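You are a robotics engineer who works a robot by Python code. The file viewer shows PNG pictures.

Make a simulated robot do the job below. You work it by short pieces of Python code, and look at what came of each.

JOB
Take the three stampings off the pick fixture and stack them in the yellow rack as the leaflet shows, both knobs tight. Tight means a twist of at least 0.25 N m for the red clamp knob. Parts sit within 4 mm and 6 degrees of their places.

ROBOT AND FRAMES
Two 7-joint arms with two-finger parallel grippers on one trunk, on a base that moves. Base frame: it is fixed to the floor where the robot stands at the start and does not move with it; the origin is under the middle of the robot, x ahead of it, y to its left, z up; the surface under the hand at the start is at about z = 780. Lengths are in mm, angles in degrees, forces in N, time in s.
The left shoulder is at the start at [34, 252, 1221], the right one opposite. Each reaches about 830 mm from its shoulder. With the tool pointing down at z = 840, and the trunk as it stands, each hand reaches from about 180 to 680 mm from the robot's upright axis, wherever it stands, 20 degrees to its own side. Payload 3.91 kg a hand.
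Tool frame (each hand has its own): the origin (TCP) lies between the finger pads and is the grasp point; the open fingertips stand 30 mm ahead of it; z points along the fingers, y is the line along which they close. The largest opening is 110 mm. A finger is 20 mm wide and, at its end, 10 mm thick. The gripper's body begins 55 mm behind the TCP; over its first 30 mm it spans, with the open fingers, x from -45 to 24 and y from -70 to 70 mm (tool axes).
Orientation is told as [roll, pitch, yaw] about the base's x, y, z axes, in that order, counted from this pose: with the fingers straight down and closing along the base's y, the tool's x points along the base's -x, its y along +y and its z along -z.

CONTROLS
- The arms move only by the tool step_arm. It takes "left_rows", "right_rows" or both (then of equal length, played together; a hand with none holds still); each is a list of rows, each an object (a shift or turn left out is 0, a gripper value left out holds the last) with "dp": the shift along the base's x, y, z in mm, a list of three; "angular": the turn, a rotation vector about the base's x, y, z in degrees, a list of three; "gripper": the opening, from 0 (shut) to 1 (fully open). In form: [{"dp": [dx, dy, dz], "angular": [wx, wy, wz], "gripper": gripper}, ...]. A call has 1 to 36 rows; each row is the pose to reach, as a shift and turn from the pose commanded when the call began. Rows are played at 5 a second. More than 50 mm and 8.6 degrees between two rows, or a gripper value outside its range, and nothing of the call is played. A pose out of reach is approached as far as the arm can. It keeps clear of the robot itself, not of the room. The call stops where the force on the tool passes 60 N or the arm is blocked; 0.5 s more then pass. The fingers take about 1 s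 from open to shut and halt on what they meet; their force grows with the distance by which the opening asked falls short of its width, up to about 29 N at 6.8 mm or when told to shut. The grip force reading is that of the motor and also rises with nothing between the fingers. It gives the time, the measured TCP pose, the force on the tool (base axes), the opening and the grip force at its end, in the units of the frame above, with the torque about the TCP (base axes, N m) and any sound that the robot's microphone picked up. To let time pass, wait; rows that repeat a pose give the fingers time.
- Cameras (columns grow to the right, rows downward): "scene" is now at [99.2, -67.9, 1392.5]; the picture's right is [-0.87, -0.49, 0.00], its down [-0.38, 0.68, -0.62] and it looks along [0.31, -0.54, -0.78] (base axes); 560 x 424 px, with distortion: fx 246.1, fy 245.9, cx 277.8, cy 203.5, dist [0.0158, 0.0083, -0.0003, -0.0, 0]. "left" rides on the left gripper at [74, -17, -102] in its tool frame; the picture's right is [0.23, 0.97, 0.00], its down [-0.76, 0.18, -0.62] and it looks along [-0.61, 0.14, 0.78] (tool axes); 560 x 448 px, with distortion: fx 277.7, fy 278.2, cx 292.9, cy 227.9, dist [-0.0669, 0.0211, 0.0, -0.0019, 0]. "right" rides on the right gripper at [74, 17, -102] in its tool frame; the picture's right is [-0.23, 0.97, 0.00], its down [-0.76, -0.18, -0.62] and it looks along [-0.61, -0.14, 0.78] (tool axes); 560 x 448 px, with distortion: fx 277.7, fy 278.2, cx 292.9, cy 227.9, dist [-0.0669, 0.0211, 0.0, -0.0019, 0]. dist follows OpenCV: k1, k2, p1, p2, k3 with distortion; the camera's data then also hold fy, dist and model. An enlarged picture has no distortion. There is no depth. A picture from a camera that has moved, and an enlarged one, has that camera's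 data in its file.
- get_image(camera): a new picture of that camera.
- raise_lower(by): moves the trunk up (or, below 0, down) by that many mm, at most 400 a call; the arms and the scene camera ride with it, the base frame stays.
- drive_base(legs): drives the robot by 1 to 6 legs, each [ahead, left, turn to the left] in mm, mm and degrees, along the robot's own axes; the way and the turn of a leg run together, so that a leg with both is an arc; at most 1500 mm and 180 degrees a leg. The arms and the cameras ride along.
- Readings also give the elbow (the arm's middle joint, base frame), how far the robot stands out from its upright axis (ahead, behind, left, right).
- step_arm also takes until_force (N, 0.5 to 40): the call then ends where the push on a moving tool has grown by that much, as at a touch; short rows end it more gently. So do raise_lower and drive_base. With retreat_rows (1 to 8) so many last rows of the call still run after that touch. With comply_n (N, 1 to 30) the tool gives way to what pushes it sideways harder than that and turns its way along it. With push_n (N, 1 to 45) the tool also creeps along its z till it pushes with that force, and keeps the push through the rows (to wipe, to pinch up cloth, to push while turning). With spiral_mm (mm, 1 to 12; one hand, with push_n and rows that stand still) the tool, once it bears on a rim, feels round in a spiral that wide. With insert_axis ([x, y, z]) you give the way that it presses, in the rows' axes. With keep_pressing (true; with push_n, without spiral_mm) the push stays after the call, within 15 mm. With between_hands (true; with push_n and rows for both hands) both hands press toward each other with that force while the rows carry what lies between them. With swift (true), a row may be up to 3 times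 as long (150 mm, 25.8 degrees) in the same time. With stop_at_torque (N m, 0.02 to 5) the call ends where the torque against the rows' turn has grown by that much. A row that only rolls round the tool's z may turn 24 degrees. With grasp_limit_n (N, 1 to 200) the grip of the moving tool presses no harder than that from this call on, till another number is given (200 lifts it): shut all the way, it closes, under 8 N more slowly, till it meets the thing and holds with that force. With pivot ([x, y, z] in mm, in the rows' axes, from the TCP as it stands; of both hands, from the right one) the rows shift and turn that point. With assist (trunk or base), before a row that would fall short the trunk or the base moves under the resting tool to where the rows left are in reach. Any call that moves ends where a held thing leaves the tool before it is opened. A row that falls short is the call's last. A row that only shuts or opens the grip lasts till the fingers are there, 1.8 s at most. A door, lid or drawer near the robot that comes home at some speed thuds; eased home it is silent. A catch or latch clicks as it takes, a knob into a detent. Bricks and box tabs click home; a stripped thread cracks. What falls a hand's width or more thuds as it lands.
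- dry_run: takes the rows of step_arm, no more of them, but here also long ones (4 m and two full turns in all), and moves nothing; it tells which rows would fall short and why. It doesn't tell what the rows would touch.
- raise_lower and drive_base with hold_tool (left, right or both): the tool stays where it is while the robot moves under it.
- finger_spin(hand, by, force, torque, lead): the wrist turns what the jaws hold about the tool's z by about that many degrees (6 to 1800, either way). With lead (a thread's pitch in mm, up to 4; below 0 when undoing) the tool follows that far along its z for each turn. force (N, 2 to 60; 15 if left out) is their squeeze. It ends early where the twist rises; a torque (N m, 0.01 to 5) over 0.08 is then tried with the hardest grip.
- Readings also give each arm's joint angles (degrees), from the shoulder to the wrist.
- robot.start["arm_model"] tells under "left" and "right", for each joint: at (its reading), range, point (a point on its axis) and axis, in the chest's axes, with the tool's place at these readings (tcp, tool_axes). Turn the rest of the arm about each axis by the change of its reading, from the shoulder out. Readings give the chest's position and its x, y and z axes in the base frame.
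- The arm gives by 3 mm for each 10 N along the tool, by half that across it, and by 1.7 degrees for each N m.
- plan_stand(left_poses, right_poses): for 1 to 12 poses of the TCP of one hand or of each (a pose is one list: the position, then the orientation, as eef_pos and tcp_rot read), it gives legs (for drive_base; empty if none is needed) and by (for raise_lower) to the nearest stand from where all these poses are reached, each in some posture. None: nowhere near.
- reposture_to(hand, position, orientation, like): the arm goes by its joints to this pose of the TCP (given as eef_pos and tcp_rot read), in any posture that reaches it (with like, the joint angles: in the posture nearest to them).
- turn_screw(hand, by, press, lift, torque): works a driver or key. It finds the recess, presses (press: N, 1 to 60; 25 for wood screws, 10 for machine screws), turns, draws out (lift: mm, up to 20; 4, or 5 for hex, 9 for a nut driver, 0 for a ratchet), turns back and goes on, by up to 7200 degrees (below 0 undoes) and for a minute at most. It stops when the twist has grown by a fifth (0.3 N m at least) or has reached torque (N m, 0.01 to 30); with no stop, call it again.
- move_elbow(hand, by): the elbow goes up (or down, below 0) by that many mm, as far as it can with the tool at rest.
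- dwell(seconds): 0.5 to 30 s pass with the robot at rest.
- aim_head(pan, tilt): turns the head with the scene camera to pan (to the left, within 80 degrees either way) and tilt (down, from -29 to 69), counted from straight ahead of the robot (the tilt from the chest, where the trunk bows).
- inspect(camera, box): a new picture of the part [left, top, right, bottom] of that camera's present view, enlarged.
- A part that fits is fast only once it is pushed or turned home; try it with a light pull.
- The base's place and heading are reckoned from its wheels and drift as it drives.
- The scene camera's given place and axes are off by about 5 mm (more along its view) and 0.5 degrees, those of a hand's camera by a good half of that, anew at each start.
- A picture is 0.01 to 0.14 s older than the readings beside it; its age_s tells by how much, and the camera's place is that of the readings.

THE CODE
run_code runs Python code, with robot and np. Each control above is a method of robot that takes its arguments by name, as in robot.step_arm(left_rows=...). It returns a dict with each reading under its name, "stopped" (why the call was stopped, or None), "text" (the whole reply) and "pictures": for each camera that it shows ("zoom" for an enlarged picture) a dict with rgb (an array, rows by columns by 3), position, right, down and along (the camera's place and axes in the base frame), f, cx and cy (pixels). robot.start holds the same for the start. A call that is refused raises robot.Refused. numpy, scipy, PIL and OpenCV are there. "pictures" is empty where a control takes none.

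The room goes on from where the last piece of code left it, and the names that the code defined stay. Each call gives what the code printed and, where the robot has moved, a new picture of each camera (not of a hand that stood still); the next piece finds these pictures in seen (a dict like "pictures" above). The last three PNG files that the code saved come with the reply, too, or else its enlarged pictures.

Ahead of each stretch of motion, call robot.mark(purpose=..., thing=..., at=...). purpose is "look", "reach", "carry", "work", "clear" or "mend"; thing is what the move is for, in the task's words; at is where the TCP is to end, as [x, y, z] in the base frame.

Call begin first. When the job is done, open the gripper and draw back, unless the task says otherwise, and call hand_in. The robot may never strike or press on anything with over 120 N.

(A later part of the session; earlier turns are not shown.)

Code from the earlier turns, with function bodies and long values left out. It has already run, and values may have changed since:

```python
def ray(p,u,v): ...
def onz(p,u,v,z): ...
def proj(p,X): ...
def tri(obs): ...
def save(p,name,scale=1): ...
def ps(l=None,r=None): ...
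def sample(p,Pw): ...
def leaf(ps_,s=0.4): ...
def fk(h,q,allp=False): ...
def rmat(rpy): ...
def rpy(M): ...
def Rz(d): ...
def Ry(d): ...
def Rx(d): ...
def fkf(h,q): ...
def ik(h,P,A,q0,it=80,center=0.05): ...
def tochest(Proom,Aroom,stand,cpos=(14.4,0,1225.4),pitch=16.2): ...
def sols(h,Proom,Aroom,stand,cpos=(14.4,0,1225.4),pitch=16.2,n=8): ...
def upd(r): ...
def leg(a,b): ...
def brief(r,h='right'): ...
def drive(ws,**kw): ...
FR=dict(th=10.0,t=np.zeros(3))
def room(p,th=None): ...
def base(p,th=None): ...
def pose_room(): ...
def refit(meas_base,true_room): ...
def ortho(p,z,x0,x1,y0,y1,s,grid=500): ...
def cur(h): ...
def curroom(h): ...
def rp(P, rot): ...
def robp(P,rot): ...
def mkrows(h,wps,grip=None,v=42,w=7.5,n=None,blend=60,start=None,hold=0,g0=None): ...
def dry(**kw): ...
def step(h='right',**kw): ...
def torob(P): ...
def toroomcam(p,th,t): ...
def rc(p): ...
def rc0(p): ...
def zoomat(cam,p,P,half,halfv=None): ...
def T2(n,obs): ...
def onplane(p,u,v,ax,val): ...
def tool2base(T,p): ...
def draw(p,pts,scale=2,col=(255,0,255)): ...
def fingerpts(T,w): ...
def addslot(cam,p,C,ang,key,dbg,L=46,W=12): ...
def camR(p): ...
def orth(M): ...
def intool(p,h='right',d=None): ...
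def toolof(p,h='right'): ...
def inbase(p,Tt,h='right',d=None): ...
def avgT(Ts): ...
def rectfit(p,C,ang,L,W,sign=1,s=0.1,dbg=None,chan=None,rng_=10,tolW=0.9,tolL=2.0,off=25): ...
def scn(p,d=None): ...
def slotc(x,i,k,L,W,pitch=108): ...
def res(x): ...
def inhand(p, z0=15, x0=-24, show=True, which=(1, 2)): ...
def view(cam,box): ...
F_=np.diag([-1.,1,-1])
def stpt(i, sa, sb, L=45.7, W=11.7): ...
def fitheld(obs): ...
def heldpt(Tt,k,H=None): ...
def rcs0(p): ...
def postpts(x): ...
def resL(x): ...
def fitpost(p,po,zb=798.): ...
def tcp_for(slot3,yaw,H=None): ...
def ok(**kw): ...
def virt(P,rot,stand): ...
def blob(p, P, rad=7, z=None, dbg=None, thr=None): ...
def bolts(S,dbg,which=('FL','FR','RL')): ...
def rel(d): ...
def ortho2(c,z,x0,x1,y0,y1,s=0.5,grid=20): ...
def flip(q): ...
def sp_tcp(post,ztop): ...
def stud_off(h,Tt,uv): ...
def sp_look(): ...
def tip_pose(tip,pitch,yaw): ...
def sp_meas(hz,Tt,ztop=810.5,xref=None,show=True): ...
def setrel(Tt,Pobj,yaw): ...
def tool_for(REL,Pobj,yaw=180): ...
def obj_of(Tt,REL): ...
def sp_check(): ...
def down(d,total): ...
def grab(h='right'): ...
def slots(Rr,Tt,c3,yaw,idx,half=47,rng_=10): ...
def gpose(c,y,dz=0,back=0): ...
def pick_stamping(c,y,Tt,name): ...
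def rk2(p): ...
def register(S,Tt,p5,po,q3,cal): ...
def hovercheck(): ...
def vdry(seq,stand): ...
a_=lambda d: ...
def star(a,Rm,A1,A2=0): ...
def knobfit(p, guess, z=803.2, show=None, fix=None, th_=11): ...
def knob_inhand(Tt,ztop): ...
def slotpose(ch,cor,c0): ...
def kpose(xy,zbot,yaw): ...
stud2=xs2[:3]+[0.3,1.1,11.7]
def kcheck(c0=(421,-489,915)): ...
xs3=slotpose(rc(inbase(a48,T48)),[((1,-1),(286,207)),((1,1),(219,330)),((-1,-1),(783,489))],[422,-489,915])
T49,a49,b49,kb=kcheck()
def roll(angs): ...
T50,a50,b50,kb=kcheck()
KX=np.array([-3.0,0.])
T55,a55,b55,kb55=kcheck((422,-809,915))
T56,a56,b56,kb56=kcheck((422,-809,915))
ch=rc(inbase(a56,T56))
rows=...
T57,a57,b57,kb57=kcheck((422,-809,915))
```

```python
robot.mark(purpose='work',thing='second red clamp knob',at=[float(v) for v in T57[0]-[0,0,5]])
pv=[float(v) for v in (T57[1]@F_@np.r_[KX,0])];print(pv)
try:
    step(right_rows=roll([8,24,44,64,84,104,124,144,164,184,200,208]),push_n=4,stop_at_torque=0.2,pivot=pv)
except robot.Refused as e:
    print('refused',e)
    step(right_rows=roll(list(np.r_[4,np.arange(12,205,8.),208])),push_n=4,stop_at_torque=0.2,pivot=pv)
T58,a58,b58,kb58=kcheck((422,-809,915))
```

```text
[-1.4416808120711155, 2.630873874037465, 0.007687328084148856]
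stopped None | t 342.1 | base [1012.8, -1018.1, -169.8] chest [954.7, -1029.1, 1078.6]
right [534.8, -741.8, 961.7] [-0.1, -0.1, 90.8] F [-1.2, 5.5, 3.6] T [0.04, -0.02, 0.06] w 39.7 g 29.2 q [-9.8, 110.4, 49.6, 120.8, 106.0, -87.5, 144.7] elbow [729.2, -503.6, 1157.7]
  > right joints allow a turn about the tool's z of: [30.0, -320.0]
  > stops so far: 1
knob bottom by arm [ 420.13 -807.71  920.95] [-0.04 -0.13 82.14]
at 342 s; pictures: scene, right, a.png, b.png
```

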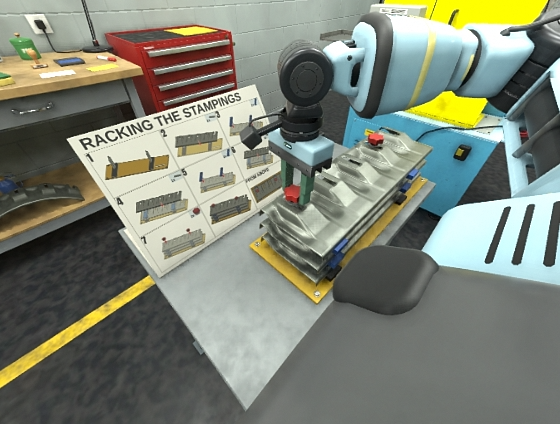

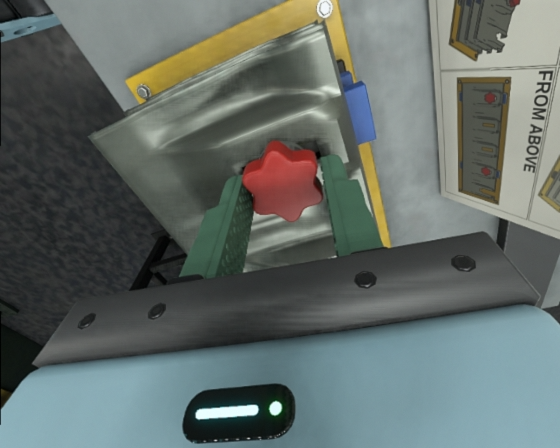

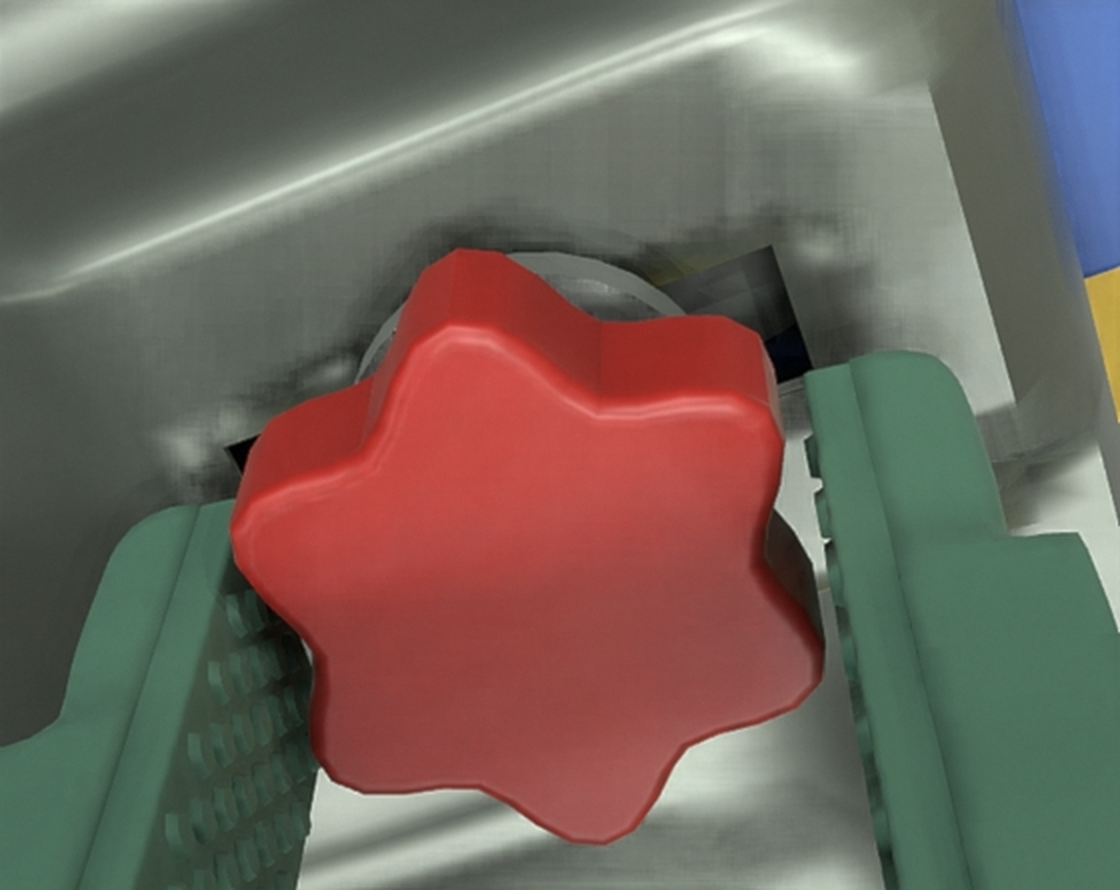

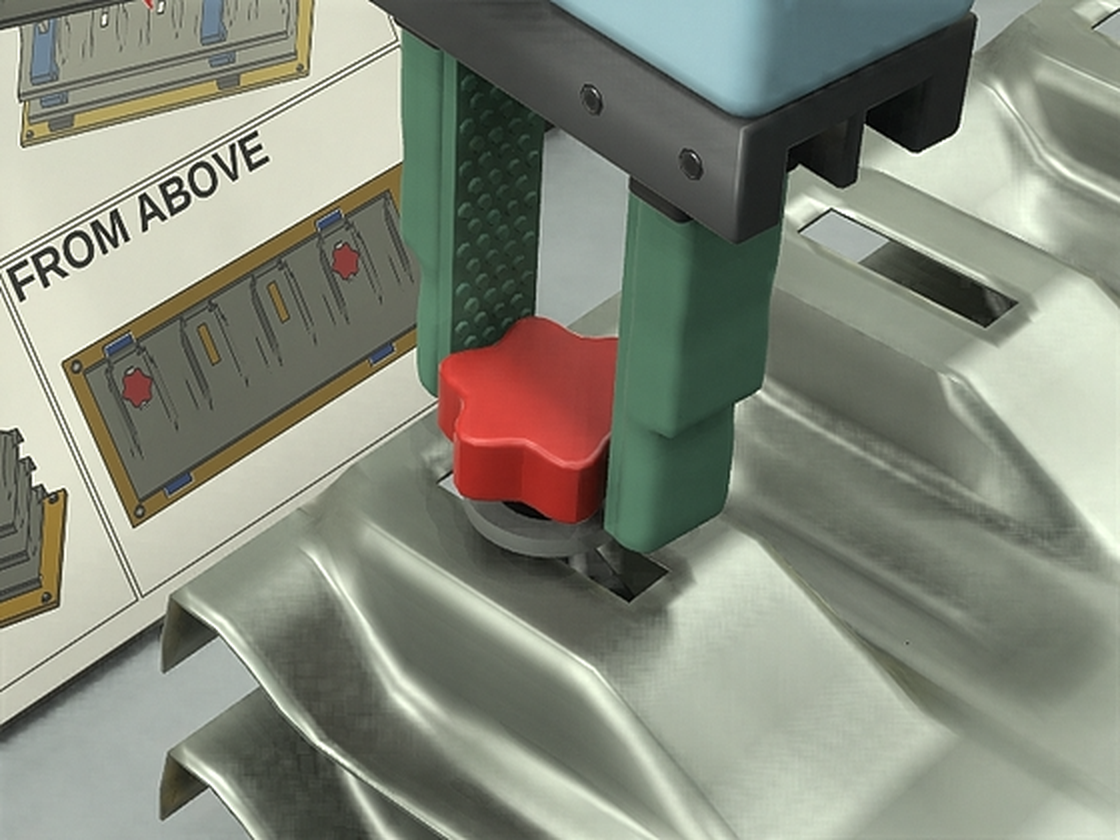

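```python
sh=rel([-0.4,-2.6,0.8]);z=cur('right')[1][:,2]
rows=[dict(gripper=0.45),dict(dp=sh,angular=[float(x) for x in -6*z],gripper=0.45)]+[dict(dp=sh,angular=[float(x) for x in -a*z],gripper=0.45) for a in (24,47,70,93,116,139,162,184,200,206)]
ok(right_rows=rows)
step(right_rows=rows)
R59,T59=grab();print(room(T59[0]));knob_inhand(T59,-18.2)
```

```text
stopped None | t 345.9 | base [1012.8, -1018.1, -169.7] chest [953.1, -1030.8, 1077.1]
right [535.8, -744.1, 962.2] [0.4, 0.2, -63.0] F [-0.1, 0.2, -0.3] T [-0.01, 0.01, -0.01] w 49.8 g 0.2 q [-15.9, 109.5, 57.5, 121.0, 105.1, -90.5, -60.1] elbow [726.4, -506.7, 1145.3]
  > right joints allow a turn about the tool's z of: [230.0, -110.0]
  > stops so far: 1
[ 420.99 -808.53  962.49]
knob [ 0.52 -1.34 34.67 18.47  2.29  0.02] rms 0.34
at 346 s; pictures: scene, right, a.png
```

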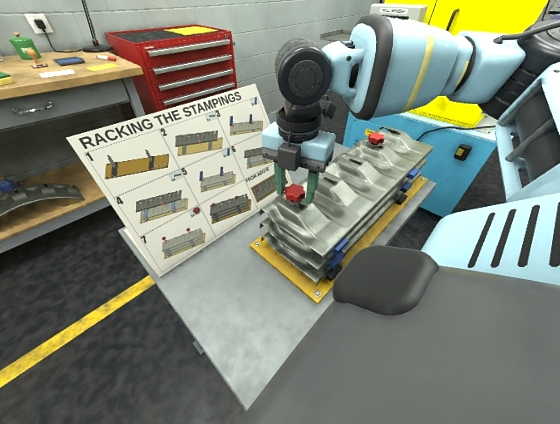

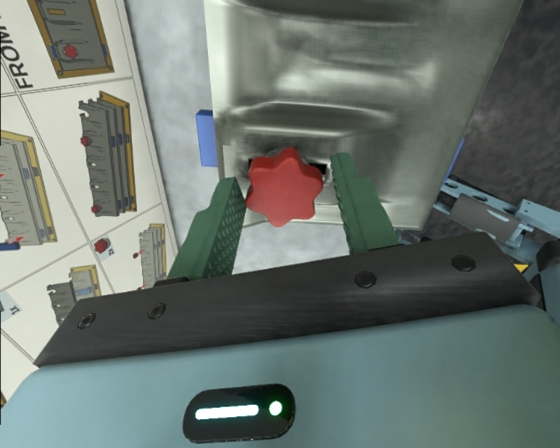

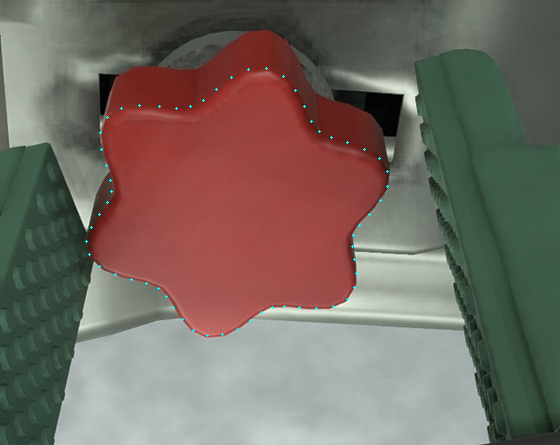

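```python
r=robot.finger_spin(hand='right',by=1800,force=15,torque=0.45,lead=1.25);upd(r);print(r['text'])
T60,a60,b60,kb60=kcheck((422,-809,915))
```

```text
time: 406.4
left_eef_pos: [737.9, -1481.1, 1060.0]
left_tcp_rot: [0.0, 0.2, 130.6]
left_wrist_force: [-0.3, 0.1, -0.3]
left_mean force: [-0.08, 0.0, -0.1]
left_torque: [0.02, 0.01, 0.01]
left_width: 109.9
left_grip_force: 0.0
left_joint angles: [156.0, 82.0, -90.4, 121.8, 113.1, -115.2, -14.8]
left_elbow: [977.3, -1615.0, 1106.2]
right_eef_pos: [534.8, -745.6, 956.3]
right_tcp_rot: [0.1, 0.3, 86.0]
right_wrist_force: [0.0, -0.5, 0.3]
right_mean force: [-0.14, -0.29, 0.05]
right_torque: [-0.02, 0.04, 0.02]
right_width: 60.6
right_grip_force: 0.2
right_joint angles: [15.2, 135.6, 9.2, 121.2, 125.0, -59.2, 136.3]
right_elbow: [755.6, -578.3, 1289.4]
trunk travel left (down, up): [-329.0, 186.0]
robot x, y, heading: [1012.8, -1018.1, -169.7]
stands out: [480.0, 311.0, 645.0, 561.0]
chest position: [953.2, -1030.8, 1077.5]
chest axes: [[-0.8341, -0.1524, -0.5301], [0.1798, -0.9837, 0.0], [-0.5215, -0.0953, 0.8479]]
head pan, tilt: [-47.9, 42.0]
stops so far: 1
fingers rolled: 1110.0
strokes: 7
knob bottom by arm [ 419.39 -812.32  916.57] [ 0.07  0.3  77.36]
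at 406 s; pictures: scene, right, a.png, b.png
```

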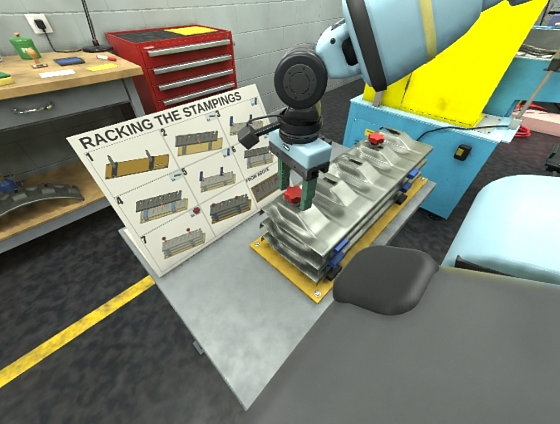

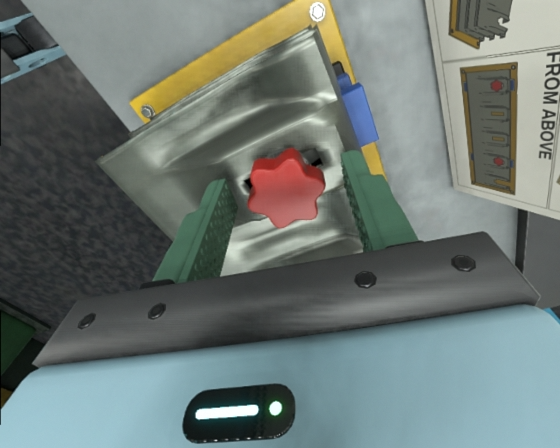

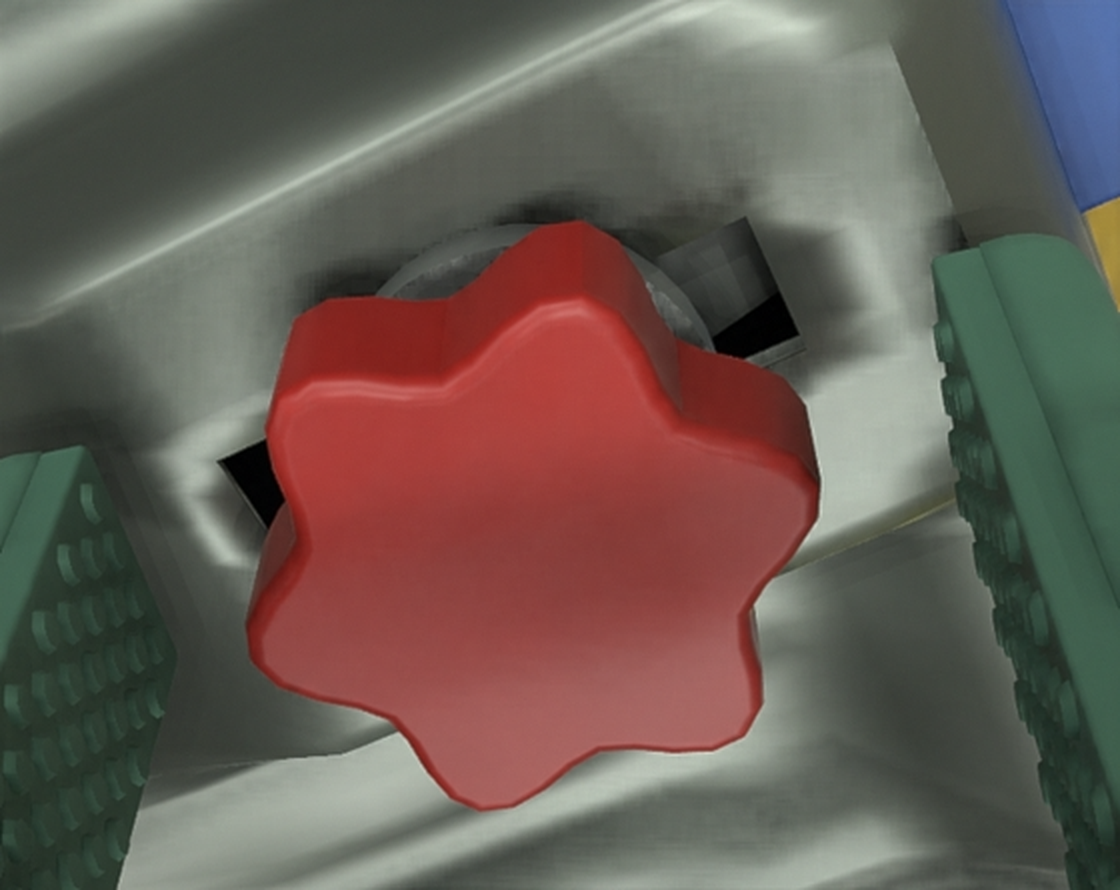

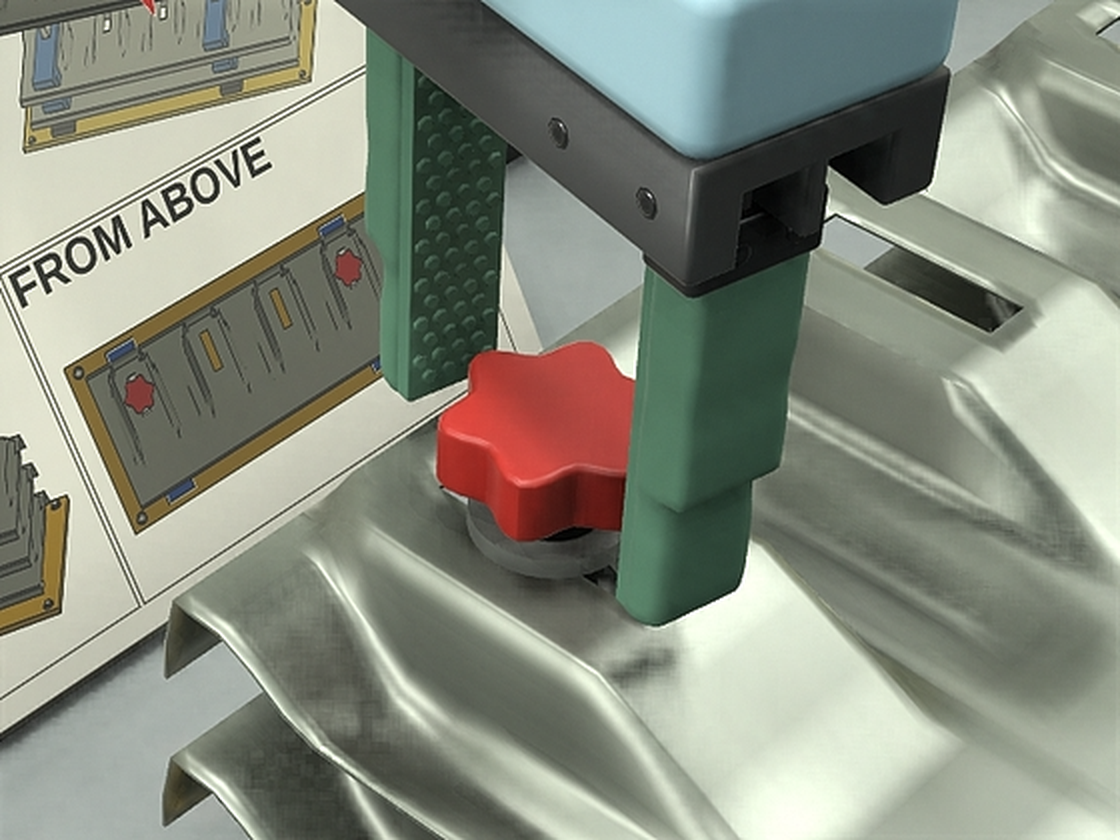

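```python
r=robot.finger_spin(hand='right',by=900,force=15,torque=0.45,lead=1.25);upd(r);print(r['text']);print(r['stopped'])
T61,a61,b61,kb61=kcheck((422,-809,915))
```

```text
time: 437.8
left_eef_pos: [737.9, -1481.1, 1060.0]
left_tcp_rot: [0.0, 0.2, 130.6]
left_wrist_force: [0.3, -0.3, -0.7]
left_mean force: [-0.15, -0.24, 0.03]
left_torque: [0.02, 0.02, 0.01]
left_width: 109.9
left_grip_force: 0.0
left_joint angles: [156.0, 82.0, -90.4, 121.8, 113.1, -115.2, -14.8]
left_elbow: [979.8, -1613.6, 1109.9]
right_eef_pos: [534.6, -745.7, 956.1]
right_tcp_rot: [0.1, 0.4, -150.4]
right_wrist_force: [0.4, 0.2, 0.8]
right_mean force: [0.06, -0.37, -0.18]
right_torque: [-0.01, -0.03, 0.0]
right_width: 60.6
right_grip_force: 0.1
right_joint angles: [6.3, 120.1, 27.0, 120.8, 112.9, -75.2, 22.1]
right_elbow: [738.8, -529.3, 1215.2]
trunk travel left (down, up): [-329.0, 185.0]
robot x, y, heading: [1012.8, -1018.1, -169.7]
stands out: [473.0, 311.0, 645.0, 614.0]
chest position: [953.2, -1030.8, 1077.5]
chest axes: [[-0.8341, -0.1524, -0.5301], [0.1798, -0.9837, 0.0], [-0.5215, -0.0953, 0.8479]]
head pan, tilt: [-47.9, 42.0]
stops so far: 1
fingers rolled: 155.0
strokes: 4
stopped: the twist at the wrist rose to the torque asked for
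the twist at the wrist rose to the torque asked for
knob bottom by arm [ 423.12 -807.7   915.39] [   0.12    0.37 -158.99]
at 438 s; pictures: scene, right, a.png, b.png
```

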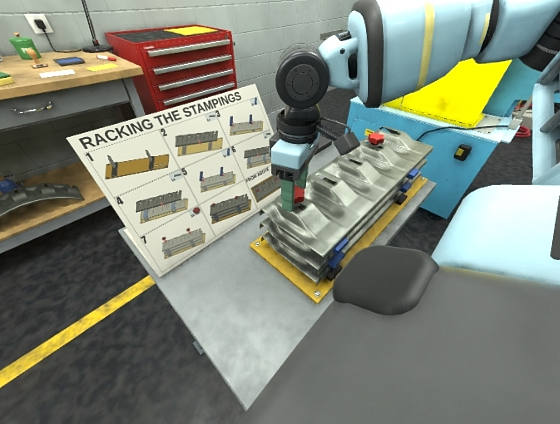

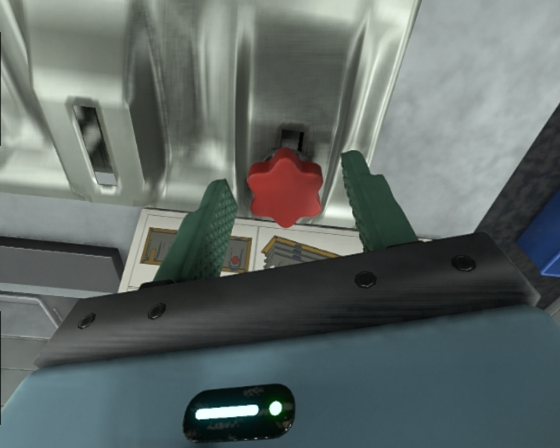

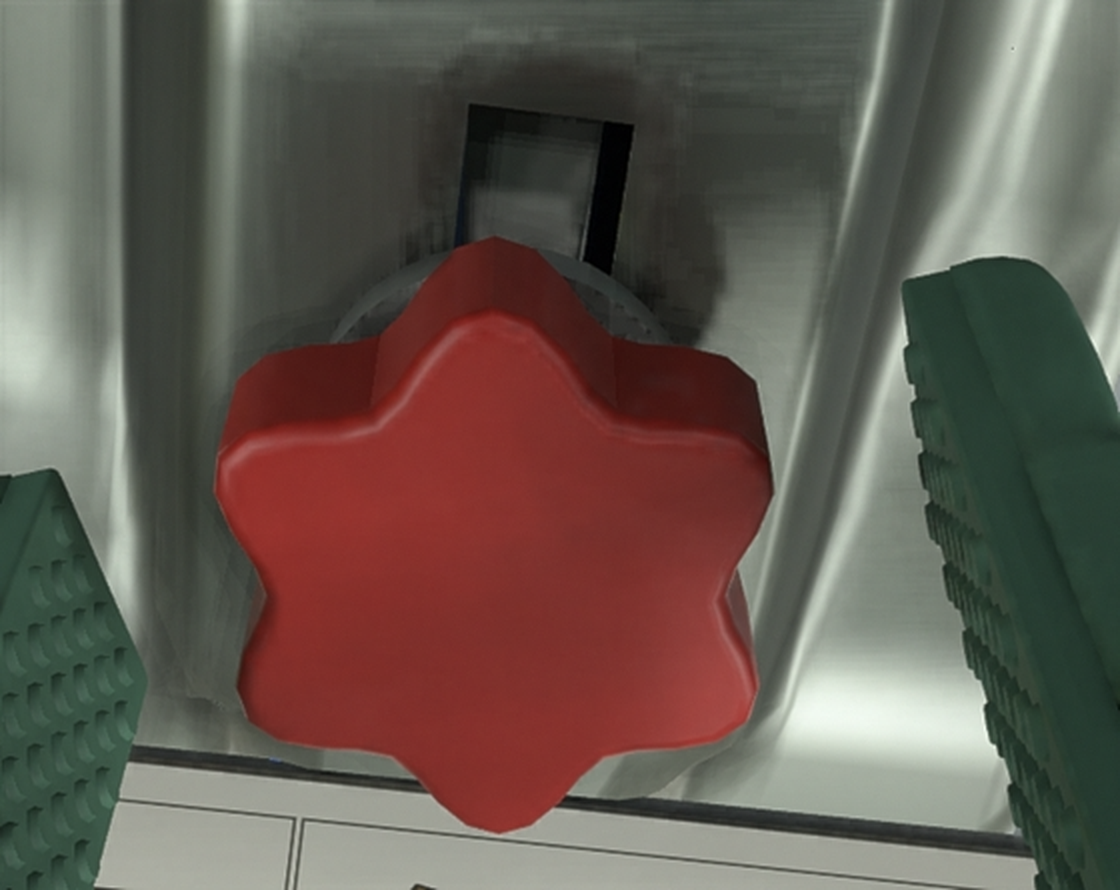

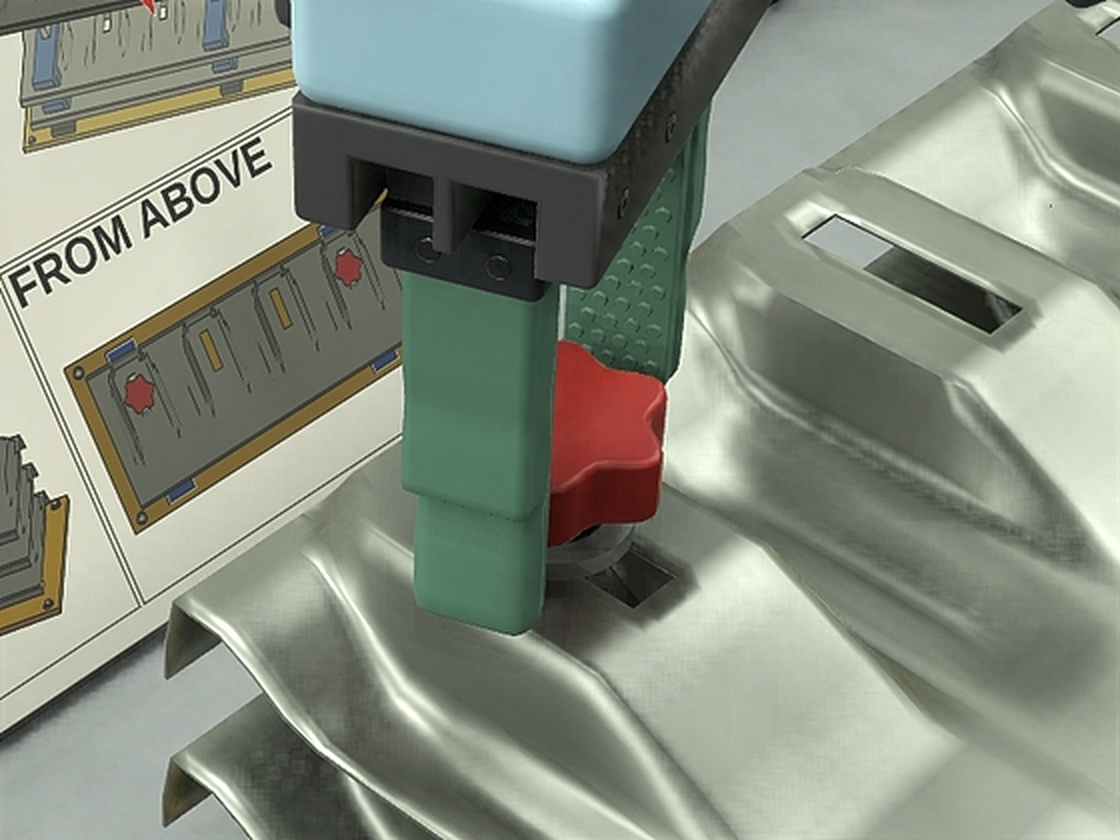

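```python
p0=room(T61[0])
wps=[rp([p0[0],p0[1],1030],[0,0,201]),rp([490,-800,1100],[0,0,201])]
rows=mkrows('right',wps,start=T61,v=34,blend=35,grip=0.55)
for k,r_ in enumerate(rows):
    if k>=2: r_['gripper']=1.0
ok(right_rows=rows)
robot.mark(purpose='clear',thing='second red clamp knob',at=[float(v) for v in wps[-1][0]])
step(right_rows=rows)
R62,T62=grab()
S62=robot.get_image(camera='scene')['pictures']['scene']
save(zoomat('scene',S62,base([470,-660,860]),115),'a.png',2)
save(zoomat('scene',S62,base([421,-809,920]),25),'b.png',1)
save(zoomat('scene',S62,base([421,-489,920]),25),'c.png',1)
```

```text
stopped None | t 439.9 | base [1012.8, -1018.1, -169.7] chest [953.2, -1030.7, 1077.5]
right [602.6, -725.5, 1098.0] [0.0, -0.1, -150.4] F [-0.6, -0.1, 0.0] T [0.01, 0.0, 0.02] w 110.2 g 0.0 q [30.1, 116.0, 30.9, 120.7, 127.3, -98.5, 22.0] elbow [806.6, -503.5, 1222.9]
  > right joints allow a turn about the tool's z of: [170.0, -200.0]
  > stops so far: 1
at 440 s; pictures: scene, right, a.png, b.png, c.png
```

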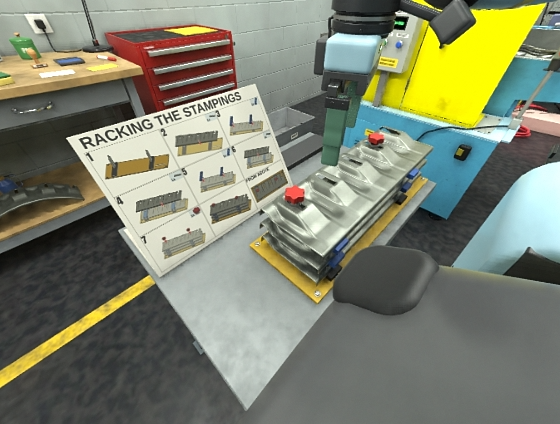

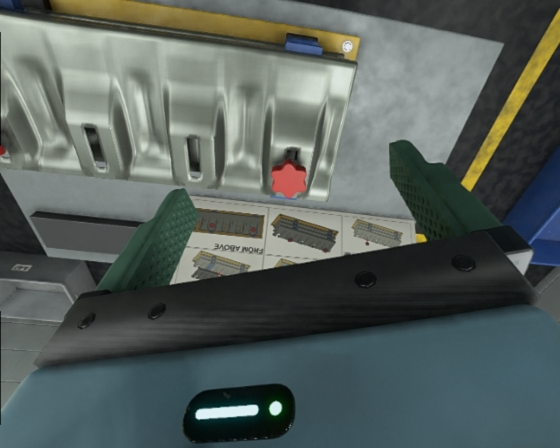

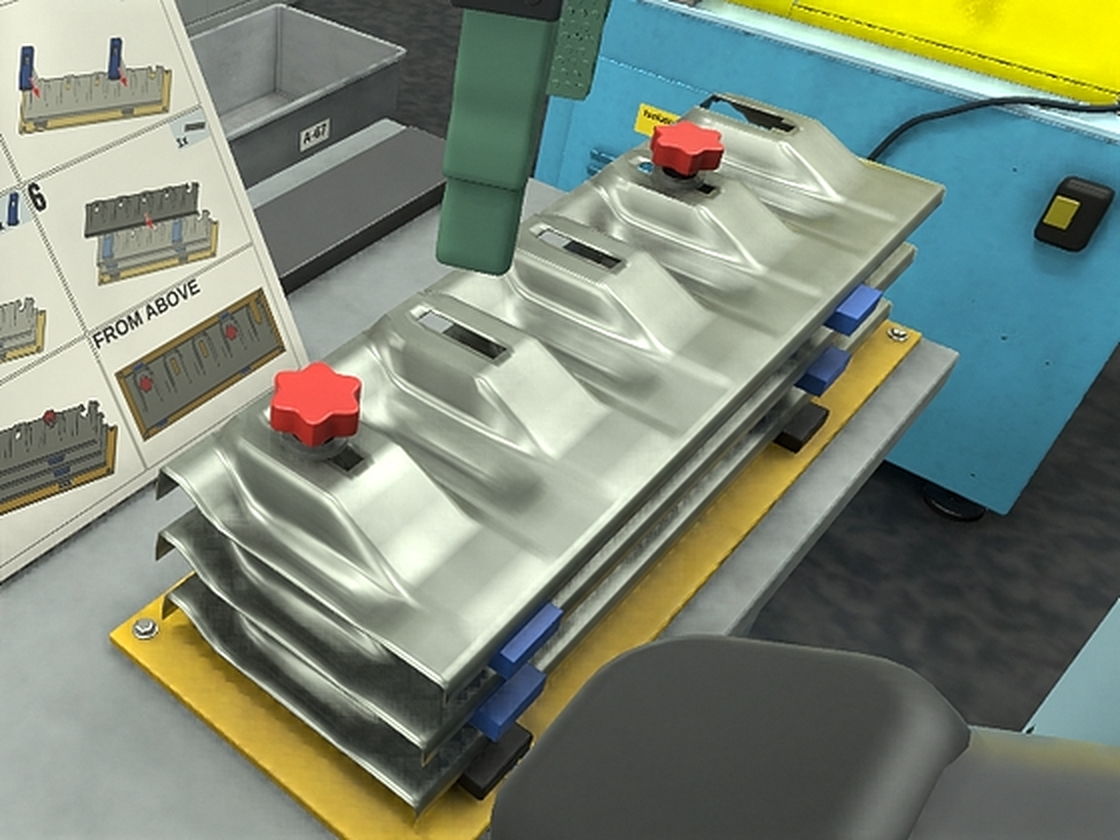

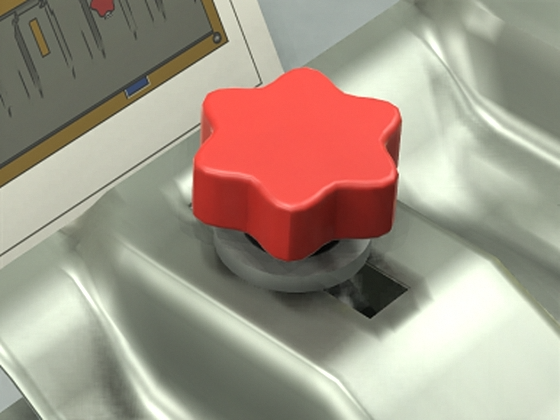

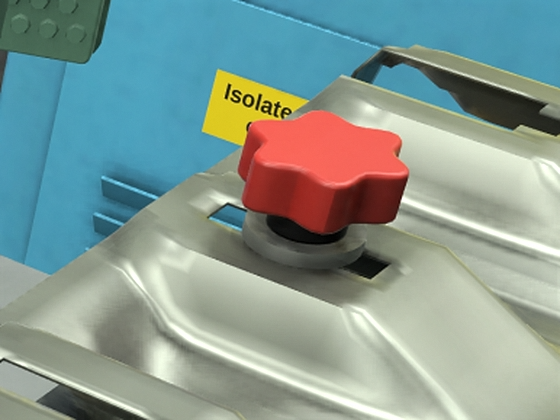

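Request:
hand_in()

```text
Handed in.
```

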